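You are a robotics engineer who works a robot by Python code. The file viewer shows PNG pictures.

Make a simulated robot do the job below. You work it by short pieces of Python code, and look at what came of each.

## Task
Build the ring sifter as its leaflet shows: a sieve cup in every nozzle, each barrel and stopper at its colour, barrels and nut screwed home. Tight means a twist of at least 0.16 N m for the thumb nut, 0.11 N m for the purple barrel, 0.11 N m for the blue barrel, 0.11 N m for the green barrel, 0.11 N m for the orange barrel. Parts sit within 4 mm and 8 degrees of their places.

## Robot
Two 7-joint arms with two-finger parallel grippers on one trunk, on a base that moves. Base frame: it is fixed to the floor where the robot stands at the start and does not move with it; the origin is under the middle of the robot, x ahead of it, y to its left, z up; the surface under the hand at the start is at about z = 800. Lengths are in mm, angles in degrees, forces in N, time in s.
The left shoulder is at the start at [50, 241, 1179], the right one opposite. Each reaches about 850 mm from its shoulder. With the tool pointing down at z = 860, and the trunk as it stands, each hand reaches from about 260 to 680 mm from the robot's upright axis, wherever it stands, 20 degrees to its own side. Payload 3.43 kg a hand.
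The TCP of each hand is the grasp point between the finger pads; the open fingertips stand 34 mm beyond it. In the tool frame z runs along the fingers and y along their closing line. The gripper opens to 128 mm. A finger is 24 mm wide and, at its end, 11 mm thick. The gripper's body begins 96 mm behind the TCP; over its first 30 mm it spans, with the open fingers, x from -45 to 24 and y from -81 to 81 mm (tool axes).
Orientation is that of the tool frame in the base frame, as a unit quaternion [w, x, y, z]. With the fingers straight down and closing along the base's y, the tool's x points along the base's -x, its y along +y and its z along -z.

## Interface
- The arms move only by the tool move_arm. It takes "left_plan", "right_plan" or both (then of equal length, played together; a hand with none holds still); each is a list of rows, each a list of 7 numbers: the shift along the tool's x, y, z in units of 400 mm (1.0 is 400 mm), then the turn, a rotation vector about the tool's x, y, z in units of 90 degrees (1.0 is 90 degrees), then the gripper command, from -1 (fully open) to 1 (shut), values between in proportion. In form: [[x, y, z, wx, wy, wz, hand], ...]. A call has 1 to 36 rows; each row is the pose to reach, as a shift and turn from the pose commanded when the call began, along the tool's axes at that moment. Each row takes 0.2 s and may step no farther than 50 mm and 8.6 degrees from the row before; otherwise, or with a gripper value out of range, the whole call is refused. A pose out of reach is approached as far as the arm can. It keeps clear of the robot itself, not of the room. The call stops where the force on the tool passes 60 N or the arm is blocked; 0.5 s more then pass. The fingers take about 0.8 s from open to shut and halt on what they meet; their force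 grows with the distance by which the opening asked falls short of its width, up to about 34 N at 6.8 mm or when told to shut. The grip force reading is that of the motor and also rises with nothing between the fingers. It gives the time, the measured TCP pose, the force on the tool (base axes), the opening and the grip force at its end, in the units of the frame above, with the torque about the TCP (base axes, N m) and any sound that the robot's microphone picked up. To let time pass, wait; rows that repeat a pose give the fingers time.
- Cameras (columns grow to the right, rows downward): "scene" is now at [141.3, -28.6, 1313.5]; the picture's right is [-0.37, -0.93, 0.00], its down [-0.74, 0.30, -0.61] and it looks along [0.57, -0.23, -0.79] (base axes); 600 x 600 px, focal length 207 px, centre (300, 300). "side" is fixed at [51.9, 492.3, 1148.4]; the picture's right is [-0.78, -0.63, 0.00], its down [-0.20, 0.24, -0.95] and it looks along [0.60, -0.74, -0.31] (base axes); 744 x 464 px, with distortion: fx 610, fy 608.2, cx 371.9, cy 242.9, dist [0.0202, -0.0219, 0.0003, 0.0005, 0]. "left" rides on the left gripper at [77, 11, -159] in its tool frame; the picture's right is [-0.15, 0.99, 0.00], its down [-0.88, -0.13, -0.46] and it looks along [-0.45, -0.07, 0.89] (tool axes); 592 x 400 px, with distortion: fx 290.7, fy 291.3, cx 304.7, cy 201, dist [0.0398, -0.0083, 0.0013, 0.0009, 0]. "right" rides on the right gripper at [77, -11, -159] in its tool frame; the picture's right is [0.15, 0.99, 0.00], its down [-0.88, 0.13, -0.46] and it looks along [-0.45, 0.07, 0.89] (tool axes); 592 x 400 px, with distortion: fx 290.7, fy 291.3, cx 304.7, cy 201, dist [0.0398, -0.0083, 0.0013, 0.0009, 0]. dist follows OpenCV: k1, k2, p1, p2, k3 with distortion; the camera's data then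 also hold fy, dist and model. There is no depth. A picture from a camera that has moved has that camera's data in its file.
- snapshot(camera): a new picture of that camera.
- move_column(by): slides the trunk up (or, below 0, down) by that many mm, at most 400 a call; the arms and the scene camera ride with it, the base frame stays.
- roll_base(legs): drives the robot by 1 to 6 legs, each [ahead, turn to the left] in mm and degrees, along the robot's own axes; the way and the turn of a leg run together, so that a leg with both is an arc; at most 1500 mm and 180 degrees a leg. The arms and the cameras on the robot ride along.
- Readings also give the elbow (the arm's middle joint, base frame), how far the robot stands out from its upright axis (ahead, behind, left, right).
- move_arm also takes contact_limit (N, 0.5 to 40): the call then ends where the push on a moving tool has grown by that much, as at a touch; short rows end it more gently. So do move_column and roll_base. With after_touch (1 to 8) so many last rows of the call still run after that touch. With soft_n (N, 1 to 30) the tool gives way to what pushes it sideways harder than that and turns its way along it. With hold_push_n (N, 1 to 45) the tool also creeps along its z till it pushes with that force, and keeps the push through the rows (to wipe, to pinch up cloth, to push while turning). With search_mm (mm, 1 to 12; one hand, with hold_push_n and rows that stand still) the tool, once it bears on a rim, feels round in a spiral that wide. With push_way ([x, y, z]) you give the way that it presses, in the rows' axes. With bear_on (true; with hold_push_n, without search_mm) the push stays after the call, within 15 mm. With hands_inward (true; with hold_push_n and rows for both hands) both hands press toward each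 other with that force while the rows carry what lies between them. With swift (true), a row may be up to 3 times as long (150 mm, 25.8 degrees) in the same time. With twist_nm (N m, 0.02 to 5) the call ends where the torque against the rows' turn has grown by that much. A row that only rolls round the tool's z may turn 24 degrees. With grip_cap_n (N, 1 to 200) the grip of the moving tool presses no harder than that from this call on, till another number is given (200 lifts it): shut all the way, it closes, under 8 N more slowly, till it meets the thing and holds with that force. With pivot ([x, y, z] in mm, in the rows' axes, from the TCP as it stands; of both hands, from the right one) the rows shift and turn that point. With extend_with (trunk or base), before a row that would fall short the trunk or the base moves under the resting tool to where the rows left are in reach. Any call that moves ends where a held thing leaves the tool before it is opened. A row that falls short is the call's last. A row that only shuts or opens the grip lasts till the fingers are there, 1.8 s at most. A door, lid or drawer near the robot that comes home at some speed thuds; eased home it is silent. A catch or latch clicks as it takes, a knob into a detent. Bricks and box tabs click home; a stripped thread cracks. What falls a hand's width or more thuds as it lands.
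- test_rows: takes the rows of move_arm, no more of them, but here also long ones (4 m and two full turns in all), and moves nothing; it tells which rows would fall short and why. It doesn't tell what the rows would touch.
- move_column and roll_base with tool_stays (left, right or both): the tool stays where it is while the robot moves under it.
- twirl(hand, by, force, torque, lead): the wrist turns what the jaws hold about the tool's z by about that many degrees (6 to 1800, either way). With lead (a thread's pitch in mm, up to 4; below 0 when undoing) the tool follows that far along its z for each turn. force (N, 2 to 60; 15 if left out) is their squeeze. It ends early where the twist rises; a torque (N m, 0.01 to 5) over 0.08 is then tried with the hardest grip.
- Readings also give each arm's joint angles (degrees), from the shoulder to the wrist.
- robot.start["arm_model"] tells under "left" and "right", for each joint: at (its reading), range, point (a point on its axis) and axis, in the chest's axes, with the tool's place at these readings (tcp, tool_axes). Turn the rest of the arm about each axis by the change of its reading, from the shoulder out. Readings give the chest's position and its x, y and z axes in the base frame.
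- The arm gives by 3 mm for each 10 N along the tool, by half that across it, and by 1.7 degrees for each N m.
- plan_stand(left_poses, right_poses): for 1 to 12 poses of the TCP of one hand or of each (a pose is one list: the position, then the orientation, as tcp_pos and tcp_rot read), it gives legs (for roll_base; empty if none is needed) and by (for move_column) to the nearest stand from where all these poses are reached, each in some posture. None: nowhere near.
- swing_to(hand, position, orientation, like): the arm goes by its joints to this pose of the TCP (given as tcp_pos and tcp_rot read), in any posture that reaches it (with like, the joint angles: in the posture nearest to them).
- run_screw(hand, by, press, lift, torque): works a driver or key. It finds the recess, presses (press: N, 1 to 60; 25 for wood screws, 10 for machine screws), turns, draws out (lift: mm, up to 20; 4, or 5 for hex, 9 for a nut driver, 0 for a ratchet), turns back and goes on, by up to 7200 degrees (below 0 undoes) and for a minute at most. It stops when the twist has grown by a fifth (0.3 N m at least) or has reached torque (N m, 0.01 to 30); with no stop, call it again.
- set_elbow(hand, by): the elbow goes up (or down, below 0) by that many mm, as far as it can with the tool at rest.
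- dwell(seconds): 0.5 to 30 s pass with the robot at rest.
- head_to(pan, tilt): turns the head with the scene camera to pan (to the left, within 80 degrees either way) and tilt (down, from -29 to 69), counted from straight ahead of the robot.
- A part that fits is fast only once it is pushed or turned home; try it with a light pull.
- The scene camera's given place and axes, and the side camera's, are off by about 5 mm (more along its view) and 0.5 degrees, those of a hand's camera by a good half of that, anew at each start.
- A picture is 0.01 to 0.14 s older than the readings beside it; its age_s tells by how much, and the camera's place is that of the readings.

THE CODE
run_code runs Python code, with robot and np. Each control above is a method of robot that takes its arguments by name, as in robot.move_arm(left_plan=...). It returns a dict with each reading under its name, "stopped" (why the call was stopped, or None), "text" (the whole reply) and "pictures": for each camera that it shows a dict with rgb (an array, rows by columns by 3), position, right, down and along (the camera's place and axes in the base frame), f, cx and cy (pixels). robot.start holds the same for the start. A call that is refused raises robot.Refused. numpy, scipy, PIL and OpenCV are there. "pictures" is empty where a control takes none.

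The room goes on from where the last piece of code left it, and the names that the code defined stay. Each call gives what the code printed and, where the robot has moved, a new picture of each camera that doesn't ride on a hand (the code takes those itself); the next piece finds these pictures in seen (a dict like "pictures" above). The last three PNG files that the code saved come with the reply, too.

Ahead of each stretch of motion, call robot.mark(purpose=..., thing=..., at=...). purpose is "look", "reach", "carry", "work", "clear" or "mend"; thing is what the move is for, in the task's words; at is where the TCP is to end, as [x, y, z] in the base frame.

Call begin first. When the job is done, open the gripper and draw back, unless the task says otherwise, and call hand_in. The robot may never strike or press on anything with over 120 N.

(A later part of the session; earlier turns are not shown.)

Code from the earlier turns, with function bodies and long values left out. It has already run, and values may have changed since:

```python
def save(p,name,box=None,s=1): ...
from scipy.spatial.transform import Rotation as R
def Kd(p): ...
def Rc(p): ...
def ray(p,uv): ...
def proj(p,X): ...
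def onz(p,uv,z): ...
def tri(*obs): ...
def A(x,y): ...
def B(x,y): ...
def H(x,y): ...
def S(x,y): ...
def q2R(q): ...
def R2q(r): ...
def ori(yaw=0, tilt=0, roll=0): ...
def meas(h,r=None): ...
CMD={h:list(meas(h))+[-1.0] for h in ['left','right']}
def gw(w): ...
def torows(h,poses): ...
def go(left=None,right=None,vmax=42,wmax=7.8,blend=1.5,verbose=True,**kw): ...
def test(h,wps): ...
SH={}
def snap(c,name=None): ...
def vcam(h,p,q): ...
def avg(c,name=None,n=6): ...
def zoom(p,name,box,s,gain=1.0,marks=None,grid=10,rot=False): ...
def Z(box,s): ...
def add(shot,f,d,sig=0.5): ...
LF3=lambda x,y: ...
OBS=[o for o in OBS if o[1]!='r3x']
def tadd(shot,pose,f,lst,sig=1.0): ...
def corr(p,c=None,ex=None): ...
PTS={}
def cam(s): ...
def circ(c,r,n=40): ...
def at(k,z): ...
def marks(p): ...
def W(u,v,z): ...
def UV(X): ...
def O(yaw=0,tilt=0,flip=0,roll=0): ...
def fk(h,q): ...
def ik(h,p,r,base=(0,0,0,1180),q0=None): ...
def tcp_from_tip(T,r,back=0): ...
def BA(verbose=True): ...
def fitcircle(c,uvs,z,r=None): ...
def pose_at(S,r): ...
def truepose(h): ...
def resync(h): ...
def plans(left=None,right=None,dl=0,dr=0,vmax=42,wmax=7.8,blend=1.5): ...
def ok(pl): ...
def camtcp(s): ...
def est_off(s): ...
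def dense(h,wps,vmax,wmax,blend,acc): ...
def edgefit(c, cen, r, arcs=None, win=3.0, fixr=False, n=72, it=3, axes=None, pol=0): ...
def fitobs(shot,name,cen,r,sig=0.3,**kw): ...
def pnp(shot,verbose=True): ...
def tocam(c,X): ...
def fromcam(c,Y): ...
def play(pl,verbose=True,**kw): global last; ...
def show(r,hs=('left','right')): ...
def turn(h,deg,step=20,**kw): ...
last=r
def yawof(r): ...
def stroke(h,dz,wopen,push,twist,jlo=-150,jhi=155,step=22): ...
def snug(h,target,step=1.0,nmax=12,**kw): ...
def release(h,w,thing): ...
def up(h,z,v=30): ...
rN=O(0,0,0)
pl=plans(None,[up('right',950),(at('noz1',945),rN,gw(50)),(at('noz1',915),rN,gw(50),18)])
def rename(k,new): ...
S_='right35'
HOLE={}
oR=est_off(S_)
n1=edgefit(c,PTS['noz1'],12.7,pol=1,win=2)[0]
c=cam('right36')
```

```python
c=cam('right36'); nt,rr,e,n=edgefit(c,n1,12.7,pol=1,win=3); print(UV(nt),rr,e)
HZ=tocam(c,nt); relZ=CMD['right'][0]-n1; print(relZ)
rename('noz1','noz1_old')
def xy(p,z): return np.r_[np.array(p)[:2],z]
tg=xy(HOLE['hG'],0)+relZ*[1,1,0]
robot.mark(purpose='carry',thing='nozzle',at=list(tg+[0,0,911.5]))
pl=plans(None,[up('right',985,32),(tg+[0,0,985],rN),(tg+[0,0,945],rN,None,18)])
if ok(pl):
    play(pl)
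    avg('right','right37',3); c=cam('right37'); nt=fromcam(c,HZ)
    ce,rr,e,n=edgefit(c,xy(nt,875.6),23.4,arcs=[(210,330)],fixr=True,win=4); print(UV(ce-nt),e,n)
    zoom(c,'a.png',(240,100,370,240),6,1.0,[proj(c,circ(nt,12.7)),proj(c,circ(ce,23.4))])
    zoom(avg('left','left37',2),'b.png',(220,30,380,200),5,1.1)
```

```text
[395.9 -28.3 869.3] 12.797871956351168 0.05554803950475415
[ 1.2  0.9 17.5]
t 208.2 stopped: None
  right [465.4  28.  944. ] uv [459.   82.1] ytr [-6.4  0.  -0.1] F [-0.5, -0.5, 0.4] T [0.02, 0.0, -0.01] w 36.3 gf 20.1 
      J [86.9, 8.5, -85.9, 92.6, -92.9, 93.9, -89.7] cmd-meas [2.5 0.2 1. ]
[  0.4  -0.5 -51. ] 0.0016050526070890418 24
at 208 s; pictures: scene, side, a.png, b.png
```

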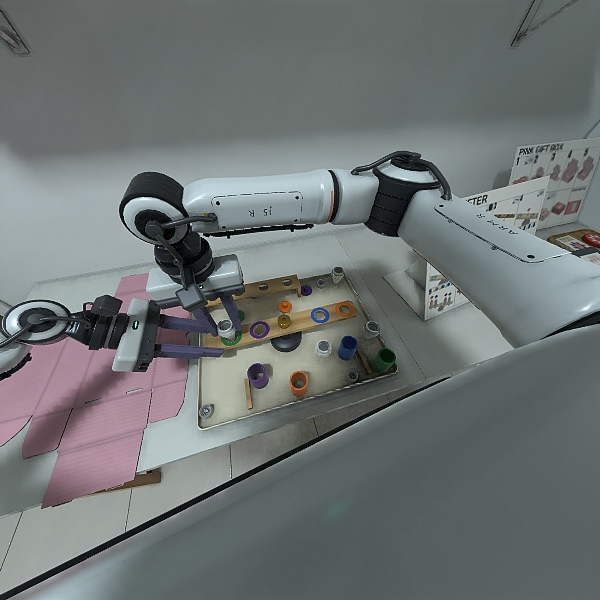

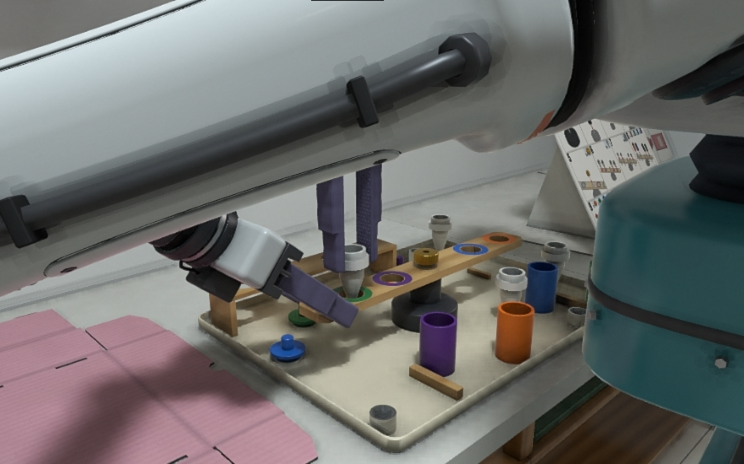

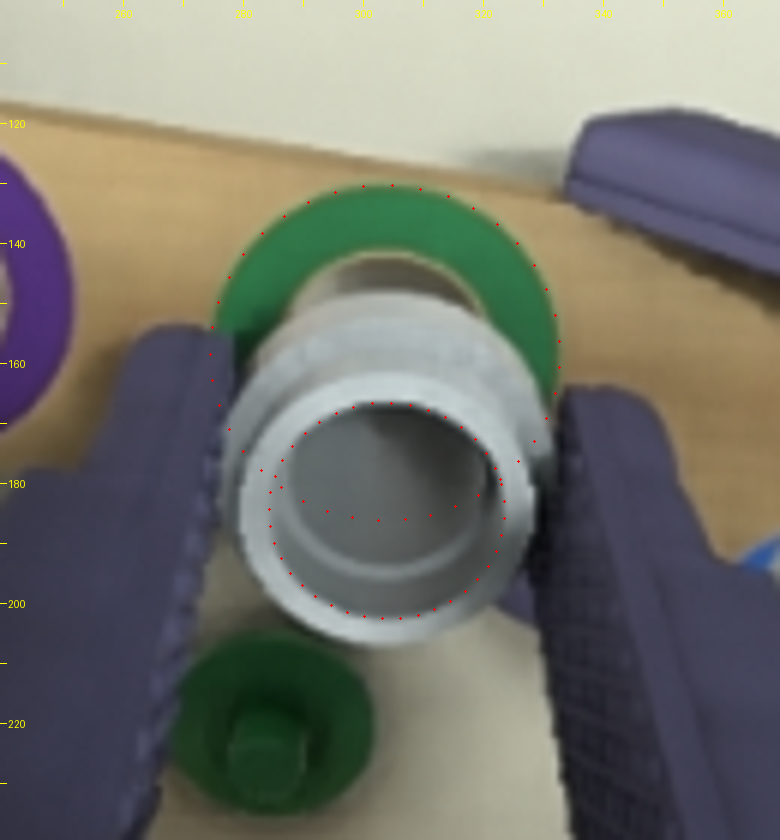

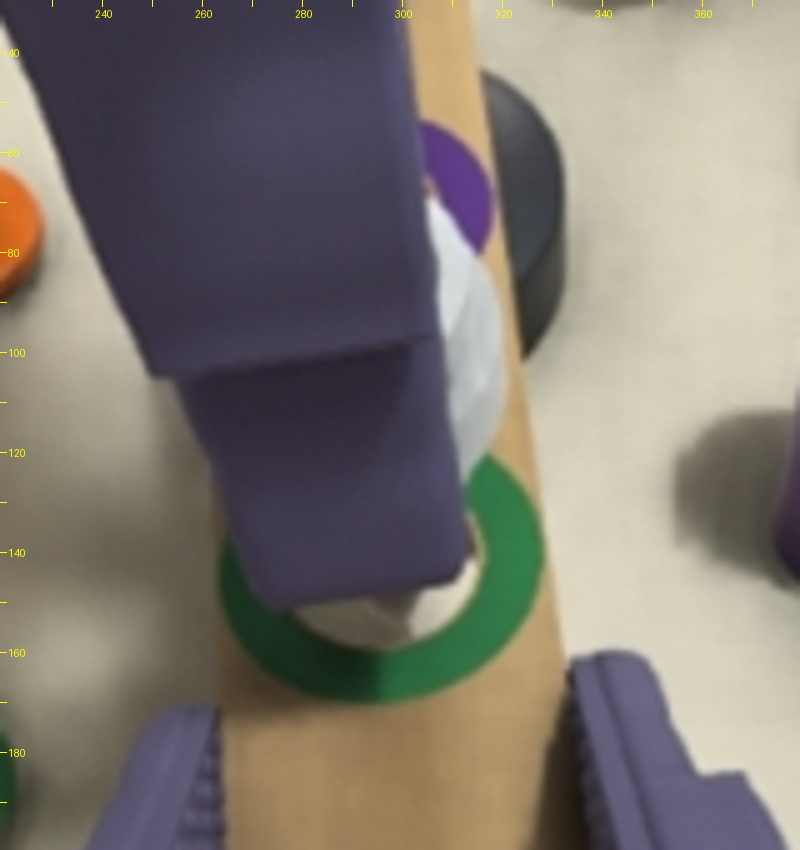

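```python
d=(ce-nt)*[1,1,0]
p0=CMD['right'][0]+d
r=go(right=[(xy(p0,935),rN),(xy(p0,906),rN,None,4)],vmax=6,blend=1,contact_limit=5); show(r,('left',))
avg('right','right38',3); c=cam('right38'); nt=fromcam(c,HZ); print(nt)
zoom(c,'a.png',(240,120,370,240),6,1.0,[proj(c,circ(nt,12.7))])
zoom(corr(avg('side','side38',3)),'b.png',(290,240,420,350),8,1.3)
```

```text
t 210.9 stopped: stopped in row 10 (right hand): the force on the tool changed by as much as was asked; the commanded pose now lies on the row's line, as far along as the tool got
  right [467.3  27.1 909.3] uv [460.9  81.4] ytr [-6.3 -0.   0. ] F [0.8, 0.4, 0.8] T [0.0, 0.02, 0.0] w 36.3 gf 20.0 
      J [83.8, 8.7, -88.6, 92.3, -96.1, 90.8, -90.1] cmd-meas [1.  0.5 0.1]
t 210.9 stopped: stopped in row 10 (right hand): the force on the tool changed by as much as was asked; the commanded pose now lies on the row's line, as far along as the tool got
  left [472.4  80.1 886. ] uv [459.8 134.7] ytr [ 84.  -50.1   0.3] F [0.0, -0.9, -0.1] T [-0.02, 0.01, 0.02] w 47.1 gf 33.5 
      J [61.1, 52.3, -77.9, 102.9, -65.3, 53.1, -64.2] cmd-meas [-0.2  0.3  1.9]
[466.7  27.2 891.7]
at 211 s; pictures: scene, side, a.png, b.png
```

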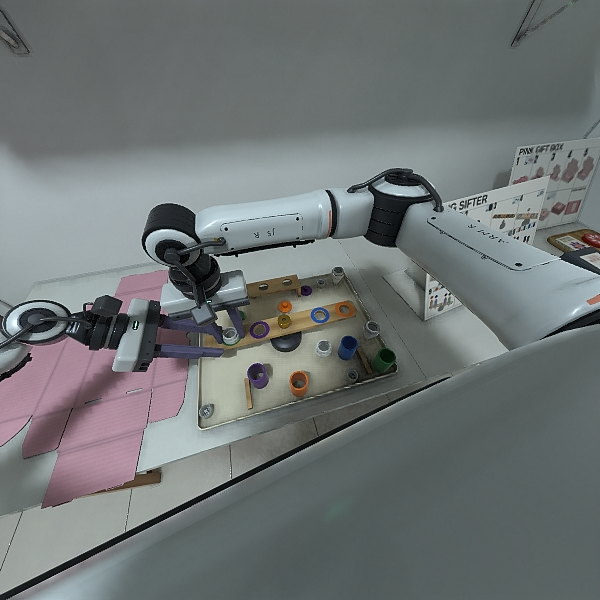

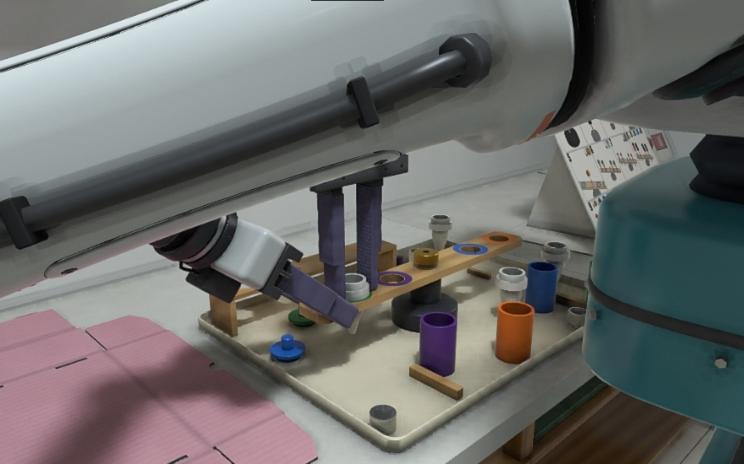

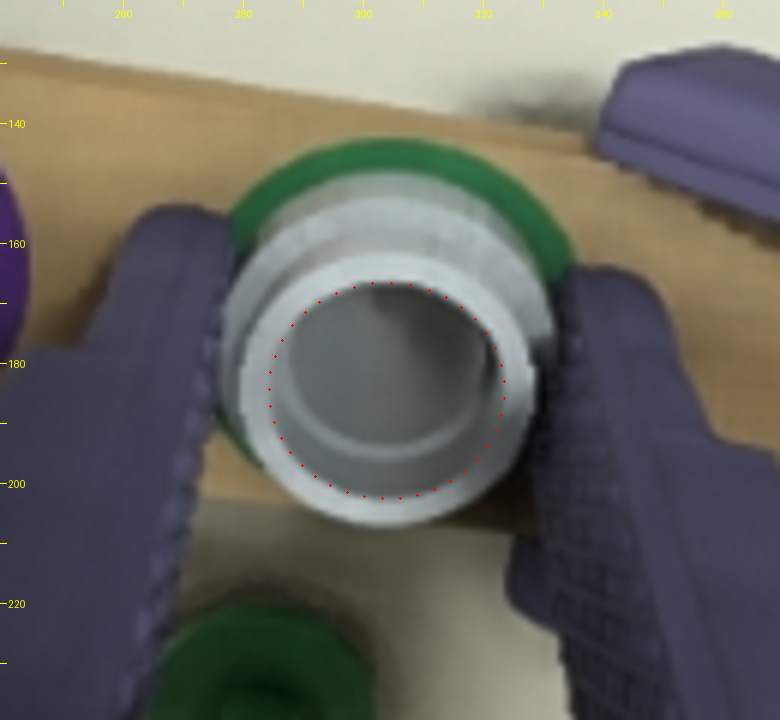

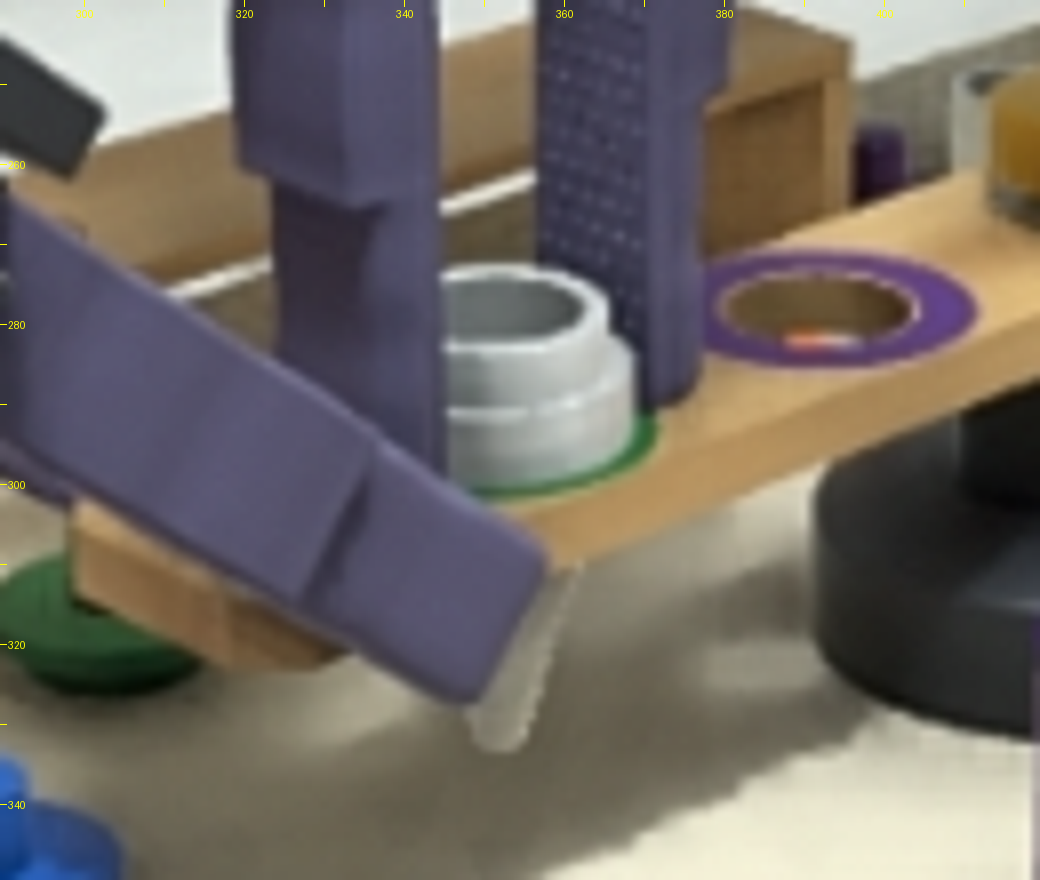

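```python
release('right',48,'nozzle')
avg('right','right39',3); c=cam('right39'); nt2=edgefit(c,fromcam(c,HZ),12.7,pol=1,win=2); print(fromcam(c,HZ),nt2)
zoom(corr(avg('side','side39',3)),'b.png',(320,255,390,315),12,1.3)
def pick_noz(k,via=None):
    global HZ,relZ
    robot.mark(purpose='reach',thing='nozzle',at=list(at(k,888)))
    pl=plans(None,[up('right',955)]+(via or [])+[(at(k,955)+oR*[1,1,0],rN,gw(50)),(at(k,915)+oR,rN,gw(50),18)])
    if not ok(pl): return
    play(pl,verbose=False)
    S_='right_'+k; avg('right',S_,3); c=cam(S_)
    n1,rr,e,n=edgefit(c,PTS[k],12.7,pol=1,win=4); o=est_off(S_); print(k,UV(n1),UV(PTS[k]),rr,e,n,o)
    if e>0.2 or abs(rr-12.7)>0.4: print('bad fit'); return
    go(right=[(xy(n1,888.5)+o,rN)],vmax=12,blend=1,verbose=False)
    r=play({'right':[(CMD['right'][0],rN,1.0)]},grip_cap_n=20)
    avg('right',S_+'g',3); c=cam(S_+'g'); nt,rr,e,n=edgefit(c,n1,12.7,pol=1,win=4); print(UV(nt),rr,e)
    HZ=tocam(c,nt); relZ=CMD['right'][0]-n1; rename(k,k+'_old')
    return abs(r['right_gripper_width']-36.5)<1.5 and e<0.2
print(pick_noz('noz2'))
zoom(SH['right_noz2g'],'a.png',(240,120,370,240),5,1.0)
```

```text
[466.7  27.2 891.6] (array([466.6,  27.1, 891.6]), np.float64(12.727039697029726), 0.027727358625575738, 72)
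noz2 [ 383.6 -116.6  869.2] [ 383.9 -116.9  869.2] 12.669569892592971 0.056259313243033966 71 [-0.3  0.9 -0.1]
t 216.3 stopped: None
  right [ 366.9 -159.1  888.6] uv [ 383.  -115.2] ytr [-6.2  0.  -0.2] F [0.7, -0.3, 0.1] T [0.0, -0.06, -0.03] w 37.0 gf 20.1 
      J [77.3, 47.5, -88.6, 133.1, -101.7, 90.2, -88.2] cmd-meas [ 0.2 -0.5 -0.2]
[ 384.8 -114.5  869.2] 12.771629919235236 0.05255329060944798
True
at 216 s; pictures: scene, side, b.png, a.png
```

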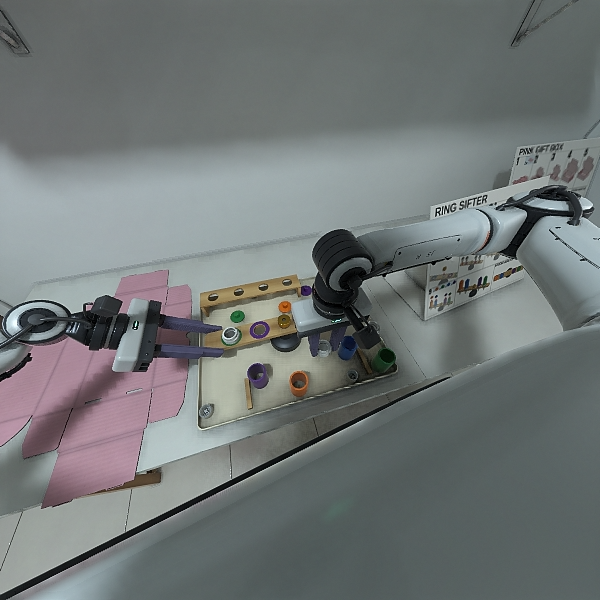

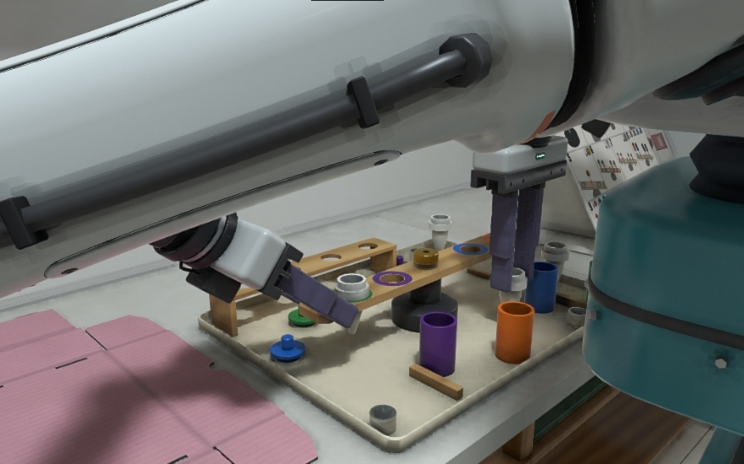

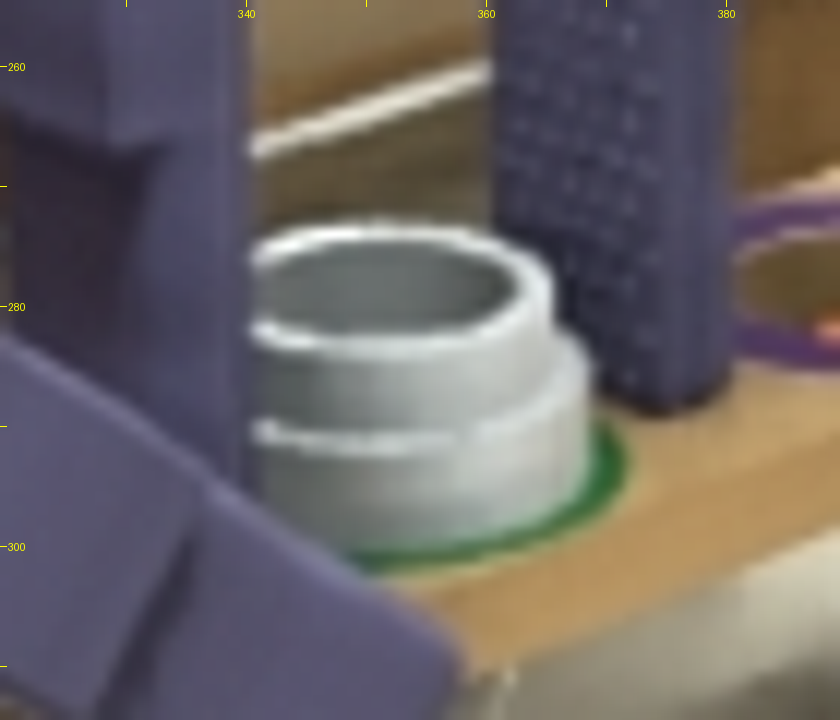

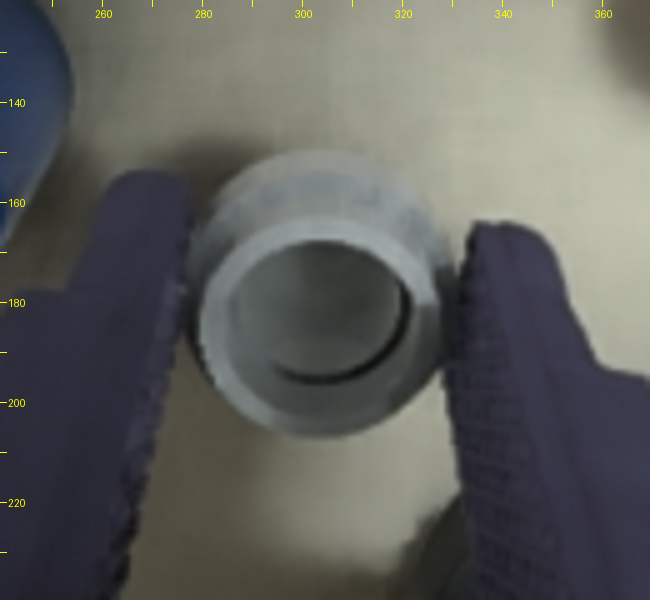

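```python
NZ={'G':nt2[0].copy()}
def place_noz(k,via=None):
    tg=xy(HOLE[k],0)+relZ*[1,1,0]
    robot.mark(purpose='carry',thing='nozzle',at=list(tg+[0,0,911.5]))
    pl=plans(None,[up('right',988,32)]+(via or [])+[(tg+[0,0,988],rN),(tg+[0,0,947],rN,None,18)])
    if not ok(pl): return
    play(pl,verbose=False)
    S_='right_p'+k; avg('right',S_,3); c=cam(S_); nt=fromcam(c,HZ)
    ce,rr,e,n=edgefit(c,xy(nt,875.4),23.4,arcs=[(210,330)],fixr=True,win=4); print(UV(ce-nt),e,n)
    d=(ce-nt)*[1,1,0]
    if np.linalg.norm(d)>3 or e>0.25: print('bad fit'); return
    p0=CMD['right'][0]+d
    r=go(right=[(xy(p0,937),rN),(xy(p0,906),rN,None,4)],vmax=6,blend=1,contact_limit=5)
    avg('right',S_+'2',3); c=cam(S_+'2'); NZ[k[1]]=fromcam(c,HZ); print('top',NZ[k[1]])
    return r
r=place_noz('hP')
if r and r['stopped'] and NZ['P'][2]<894:
    robot.mark(purpose='work',thing='nozzle',at=list(CMD['right'][0]))
    p,q,g=CMD['right']
    r=play({'right':[(p,q,g)]*3+[(p,q*R.from_euler('z',a,degrees=True),g) for a in (2,4,6,8)]},hold_push_n=15,twist_nm=0.3); show(r,('left',))
```

```text
[ -0.9  -1.  -52.4] 0.00650373361598609 24
t 221.7 stopped: stopped in row 11 (right hand): the force on the tool changed by as much as was asked; the commanded pose now lies on the row's line, as far along as the tool got
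  right [456.9 -36.  911. ] uv [458.   17.6] ytr [-6.2  0.  -0.2] F [0.3, -0.5, -0.2] T [0.01, -0.02, 0.01] w 37.0 gf 19.7 
      J [82.8, 20.5, -87.7, 103.6, -96.7, 91.6, -90.9] cmd-meas [ 1.3 -1.4  0. ]
top [458.6 -37.6 893. ]
t 224.2 stopped: stopped in row 7 (right hand): the torque grew by the amount asked; the commanded pose is now the measured one
  right [458.4 -38.4 910. ] uv [459.7  15.3] ytr [-13.4   0.3  -0.2] F [-0.5, -0.5, 0.9] T [0.06, 0.03, 0.02] w 36.4 gf 19.1 
      J [82.4, 20.5, -87.6, 103.4, -97.2, 91.7, -83.9] cmd-meas [0. 0. 0.]
t 224.2 stopped: stopped in row 7 (right hand): the torque grew by the amount asked; the commanded pose is now the measured one
  left [471.4  80.  885.9] uv [458.8 134.5] ytr [ 83.9 -50.1   0.2] F [0.5, 1.2, -0.3] T [0.03, -0.03, 0.04] w 47.1 gf 33.9 
      J [60.9, 52.2, -78.0, 102.7, -65.5, 52.9, -64.3] cmd-meas [0.8 0.4 2. ]
at 224 s; pictures: scene, side
```

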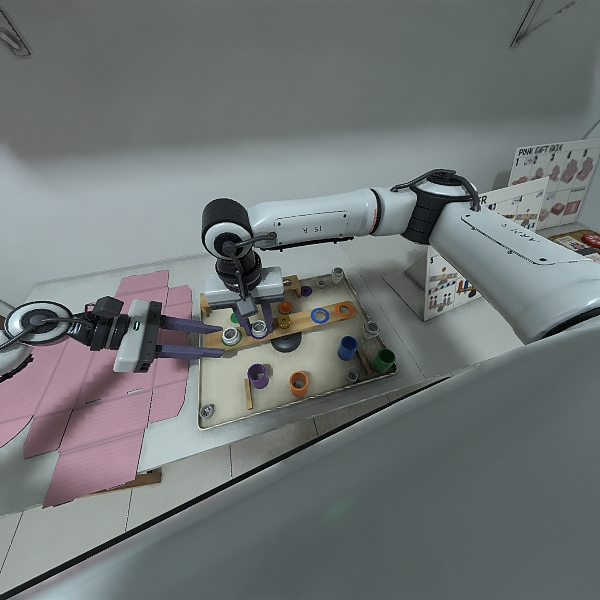

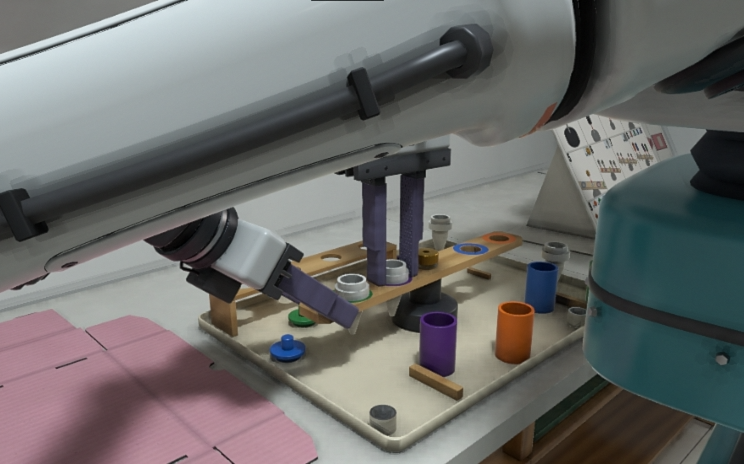

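```python
CMD['right'][1]=ori(yawof(CMD['right'][1]))
release('right',48,'nozzle')
HOLE['hO']=HOLE['hB']+(HOLE['hB']-HOLE['hG'])/np.linalg.norm(HOLE['hB']-HOLE['hG'])*65
good=pick_noz('noz3')
if good:
    r=place_noz('hO'); show(r,('left',))
    zoom(SH['right_phO2'],'a.png',(200,100,420,260),5,1.0)
```

```text
noz3 [ 399.1 -248.1  869.2] [ 400.5 -247.7  869.2] 10.984205868594616 0.20824791921962146 63 [-0.3 -0.6 -1.7]
bad fit
at 228 s; pictures: scene, side
```

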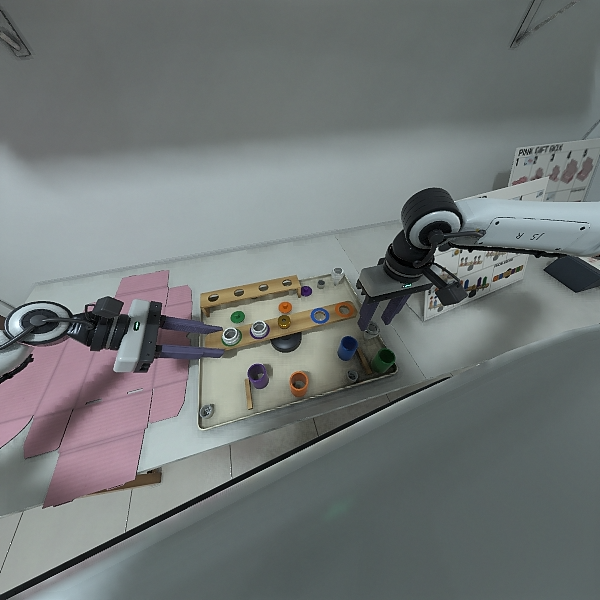

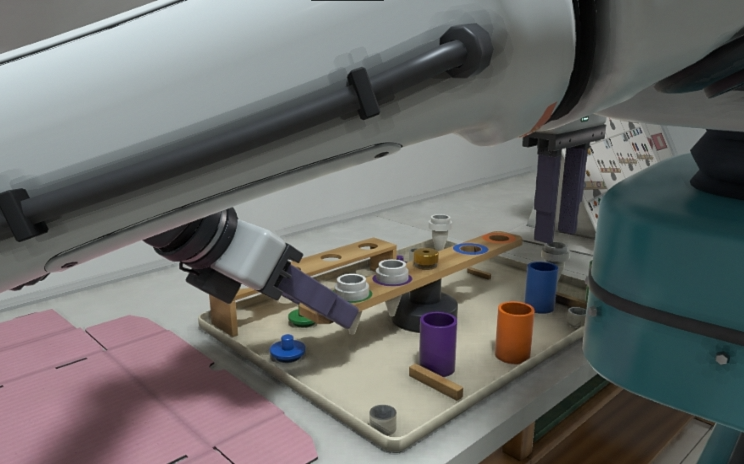

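```python
c=cam('right_noz3'); show(last); print(last['right_elbow'])
zoom(c,'a.png',(200,20,480,280),5,1.3,[proj(c,circ(PTS['noz3'],12.7))]+[proj(c,PTS[k]) for k in['hB','hO','blue','green','cupB']])
```

```text
t 227.8 stopped: None
  left [471.5  80.2 885.7] uv [458.9 134.7] ytr [ 83.9 -50.1   0.2] F [0.3, 0.3, 0.1] T [-0.02, 0.0, 0.01] w 47.1 gf 34.0 
      J [60.8, 52.2, -78.0, 102.6, -65.4, 52.9, -64.5] cmd-meas [0.7 0.2 2.2]
  right [ 370.1 -291.5  917.4] uv [ 401.6 -246.3] ytr [-6.7  0.  -0.5] F [-0.4, -0.4, 0.3] T [-0.02, 0.01, 0.01] w 50.6 gf 0.0 
      J [76.8, 75.6, -81.9, 134.9, -95.9, 89.2, -114.1] cmd-meas [ 0.  -0.2 -2.1]
[198.0, -537.3, 1159.8]
at 228 s; pictures: a.png
```

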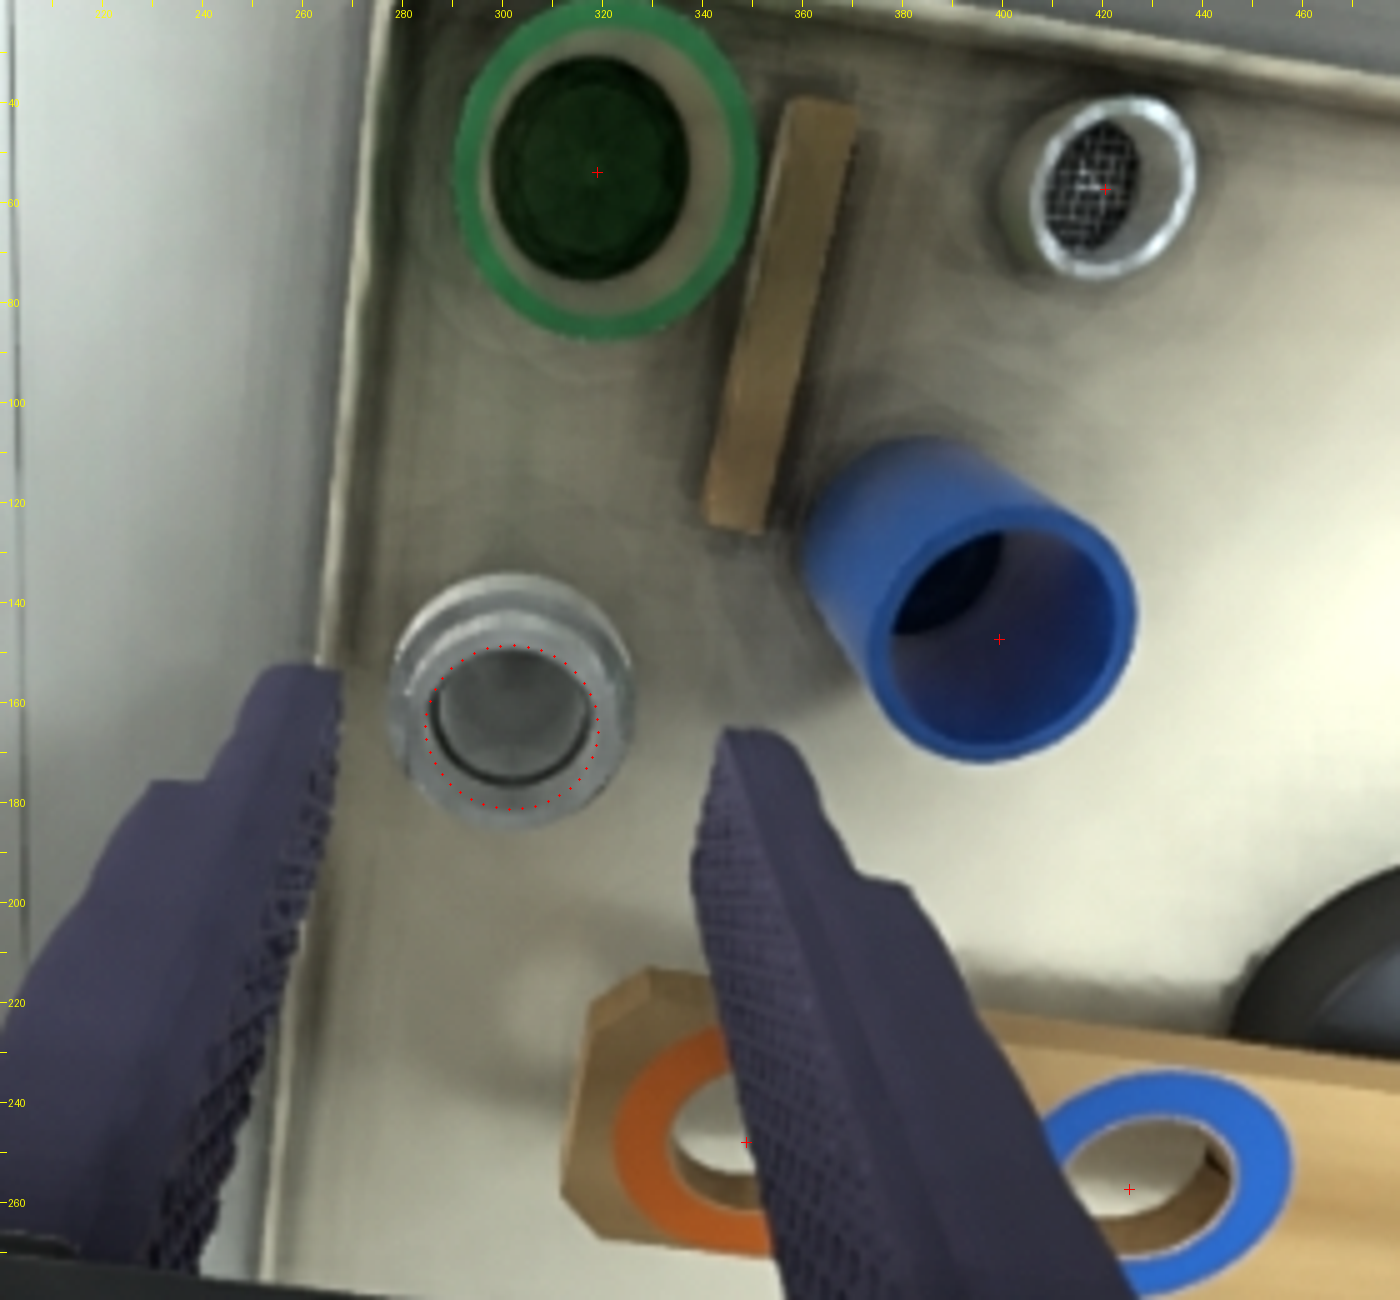

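```python
S_='right_noz3'
fitobs(S_,'green',PTS['green'],19.3,win=2,arcs=[(330,210)]);fitobs(S_,'blue',PTS['blue'],19.3,win=2,arcs=[(330,150)]);fitobs(S_,'cupB',PTS['cupB'],10,win=2,pol=1)
def grab_noz(k,S_):
    global HZ,relZ
    c=cam(S_); n1,rr,e,n=edgefit(c,PTS[k],12.7,pol=1,win=2.5,arcs=[(215,325)],fixr=True); o=est_off(S_); print(k,UV(n1),UV(PTS[k]),e,n,o)
    if np.linalg.norm(n1-PTS[k])>3: print('bad fit'); return
    go(right=[(xy(n1,888.5)+o,rN)],vmax=12,blend=1,verbose=False)
    r=play({'right':[(CMD['right'][0],rN,1.0)]},grip_cap_n=20)
    avg('right',S_+'g',3); c=cam(S_+'g'); nt,rr,e,n=edgefit(c,fromcam(c,HZ)*[1,1,0]+[0,0,n1[2]],12.7,pol=1,win=2.5,arcs=[(215,325)],fixr=True); print(UV(nt),e)
    HZ=tocam(c,nt); relZ=CMD['right'][0]-n1; rename(k,k+'_old')
    return abs(r['right_gripper_width']-36.5)<1.5 and e<0.2
if grab_noz('noz3',S_):
    r=place_noz('hO')
    if r: show(r,('left',)); zoom(SH['right_phO2'],'a.png',(200,100,420,260),5,1.0)
```

```text
green [ 327.6 -246.3  861.4] r 19.51 e 0.06 n 43
blue [ 378.6 -178.3  861.7] r 19.36 e 0.00 n 36
cupB [ 318.7 -167.8  821.1] r 10.05 e 0.06 n 72
noz3 [ 401.  -247.9  869.2] [ 400.5 -247.7  869.2] 0.04543728227385214 22 [-0.3 -0.6 -1.7]
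t 230.1 stopped: None
  right [ 369.4 -291.3  887.6] uv [ 400.9 -246.2] ytr [-6.8  0.  -0.3] F [-0.6, -0.7, 0.2] T [-0.03, -0.01, 0.03] w 37.3 gf 19.9 
      J [72.8, 75.6, -84.3, 134.2, -101.0, 85.4, -114.2] cmd-meas [-0.3 -2.3 -0.8]
[ 393.4 -247.4  869.2] 0.12147388707102103
[  3.1   2.7 -52.9] 0.14480935633469438 9
bad fit
at 232 s; pictures: scene, side
```

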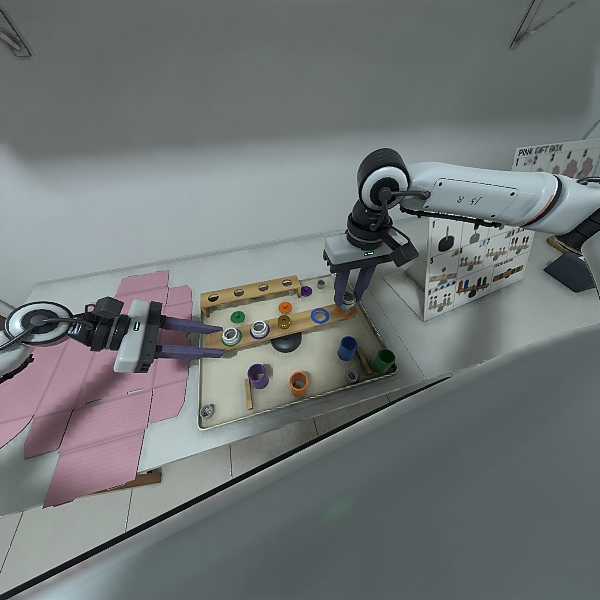

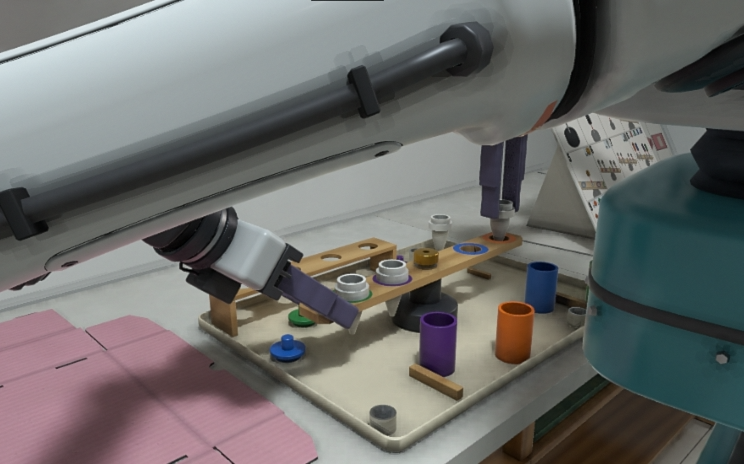

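```python
c=cam('right_noz3g'); zoom(c,'a.png',(250,120,360,230),7,1.3,[proj(c,circ(fromcam(c,HZ),12.7))])
c=cam('right_phO'); zoom(c,'b.png',(230,100,400,230),7,1.3,[proj(c,circ(fromcam(c,HZ),12.7)),proj(c,circ(HOLE['hO'],23.4)),proj(c,circ(HOLE['hB'],23.4))])
zoom(corr(avg('side','side40',3)),'c.png',(460,180,540,260),10,1.4)
```

```text
at 232 s; pictures: a.png, b.png, c.png
```

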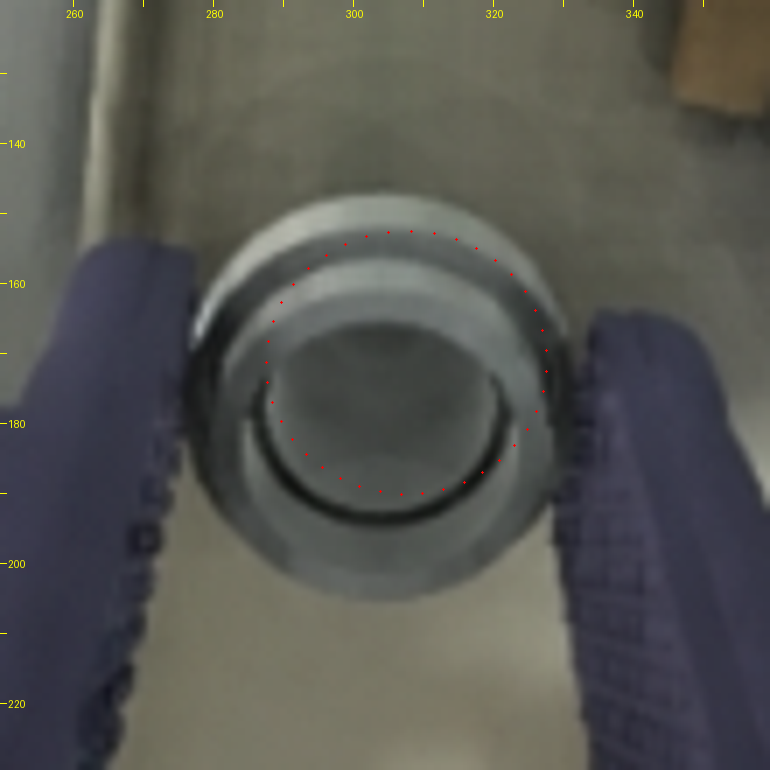

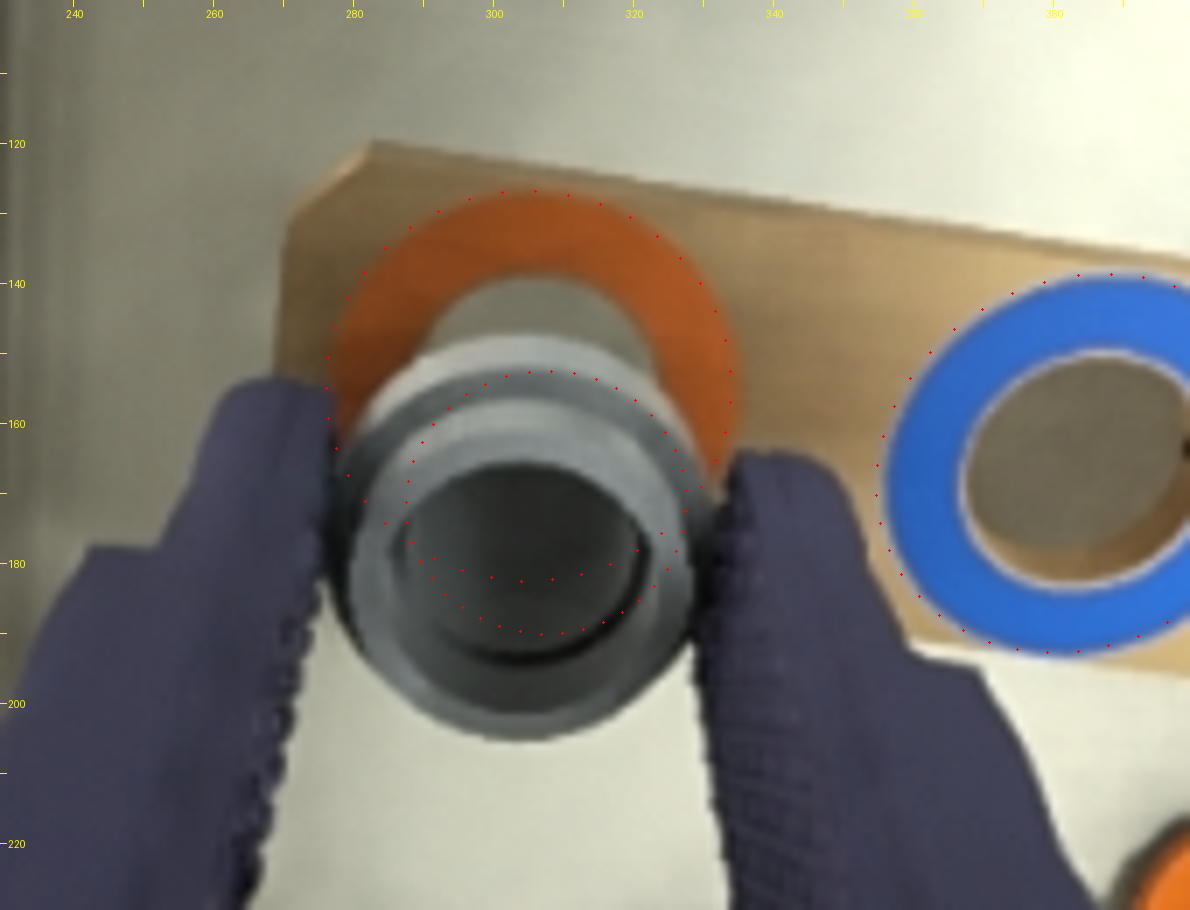

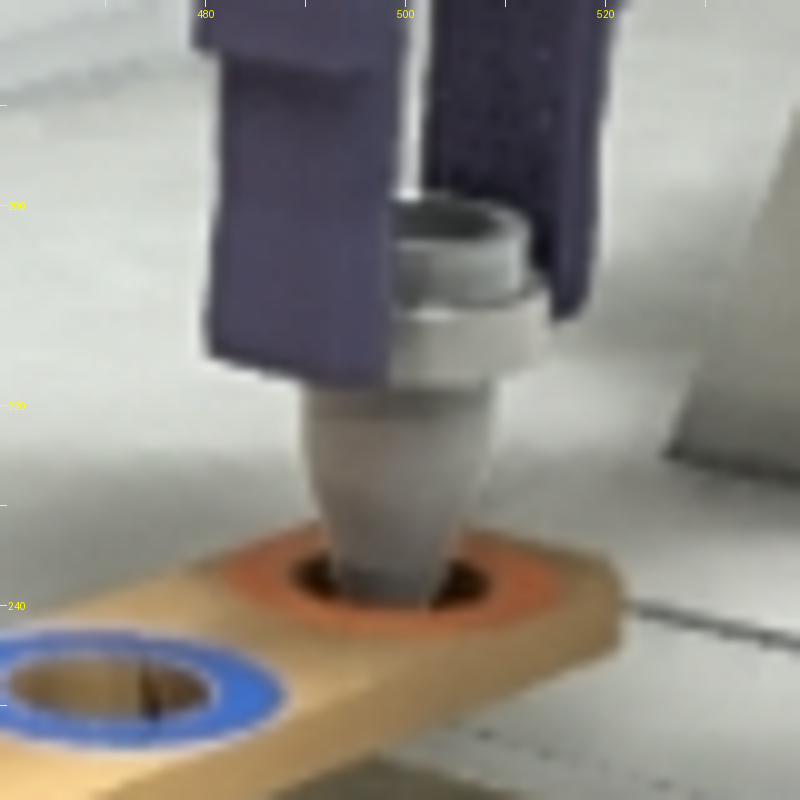

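```python
c=cam('right_phO'); z=fromcam(c,HZ)[2]
nt,rr,e,n=edgefit(c,onz(c,(303.6,183.6),z),12.7,pol=1,win=1.5); print(nt,rr,e,n); HZ=tocam(c,nt)
ce,rr,e,n=edgefit(c,HOLE['hO'],23.4,arcs=[(200,340)],fixr=True,win=2.5); print(UV(ce-nt),e,n)
d=(ce-nt)*[1,1,0]
if np.linalg.norm(d)<3:
    p0=CMD['right'][0]+d
    r=go(right=[(xy(p0,937),rN),(xy(p0,905),rN,None,4)],vmax=6,blend=1,contact_limit=4); show(r,('left',))
    c=cam(avg('right','right41',3) and 'right41'); NZ['O']=fromcam(c,HZ); print(NZ['O'])
    zoom(c,'a.png',(230,100,400,230),6,1.3,[proj(c,circ(fromcam(c,HZ),12.7))])
    zoom(corr(avg('side','side40',3)),'c.png',(460,200,540,280),10,1.4)
```

```text
[ 437.  -252.2  928.3] 12.690629629887624 0.057032815655952515 60
[ -0.8   0.9 -54. ] 0.06000878383523313 28
t 235.1 stopped: stopped in row 11 (right hand): the force on the tool changed by as much as was asked; the commanded pose now lies on the row's line, as far along as the tool got
  right [ 436.3 -249.3  911.3] uv [ 462.4 -196.7] ytr [-6.8  0.1 -0.3] F [-0.3, -0.5, 1.7] T [0.01, -0.01, -0.06] w 37.6 gf 20.3 
      J [80.0, 60.5, -84.4, 121.8, -96.1, 90.2, -112.2] cmd-meas [-1.1 -2.3  0.1]
t 235.1 stopped: stopped in row 11 (right hand): the force on the tool changed by as much as was asked; the commanded pose now lies on the row's line, as far along as the tool got
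  left [471.4  80.3 886.2] uv [458.8 134.8] ytr [ 84.  -50.    0.1] F [0.1, -0.1, 1.4] T [0.06, -0.05, 0.07] w 47.1 gf 33.8 
      J [61.1, 52.3, -78.0, 102.9, -65.5, 53.0, -64.0] cmd-meas [0.8 0.1 1.7]
[ 434.8 -250.9  894.4]
at 235 s; pictures: scene, side, a.png, c.png
```

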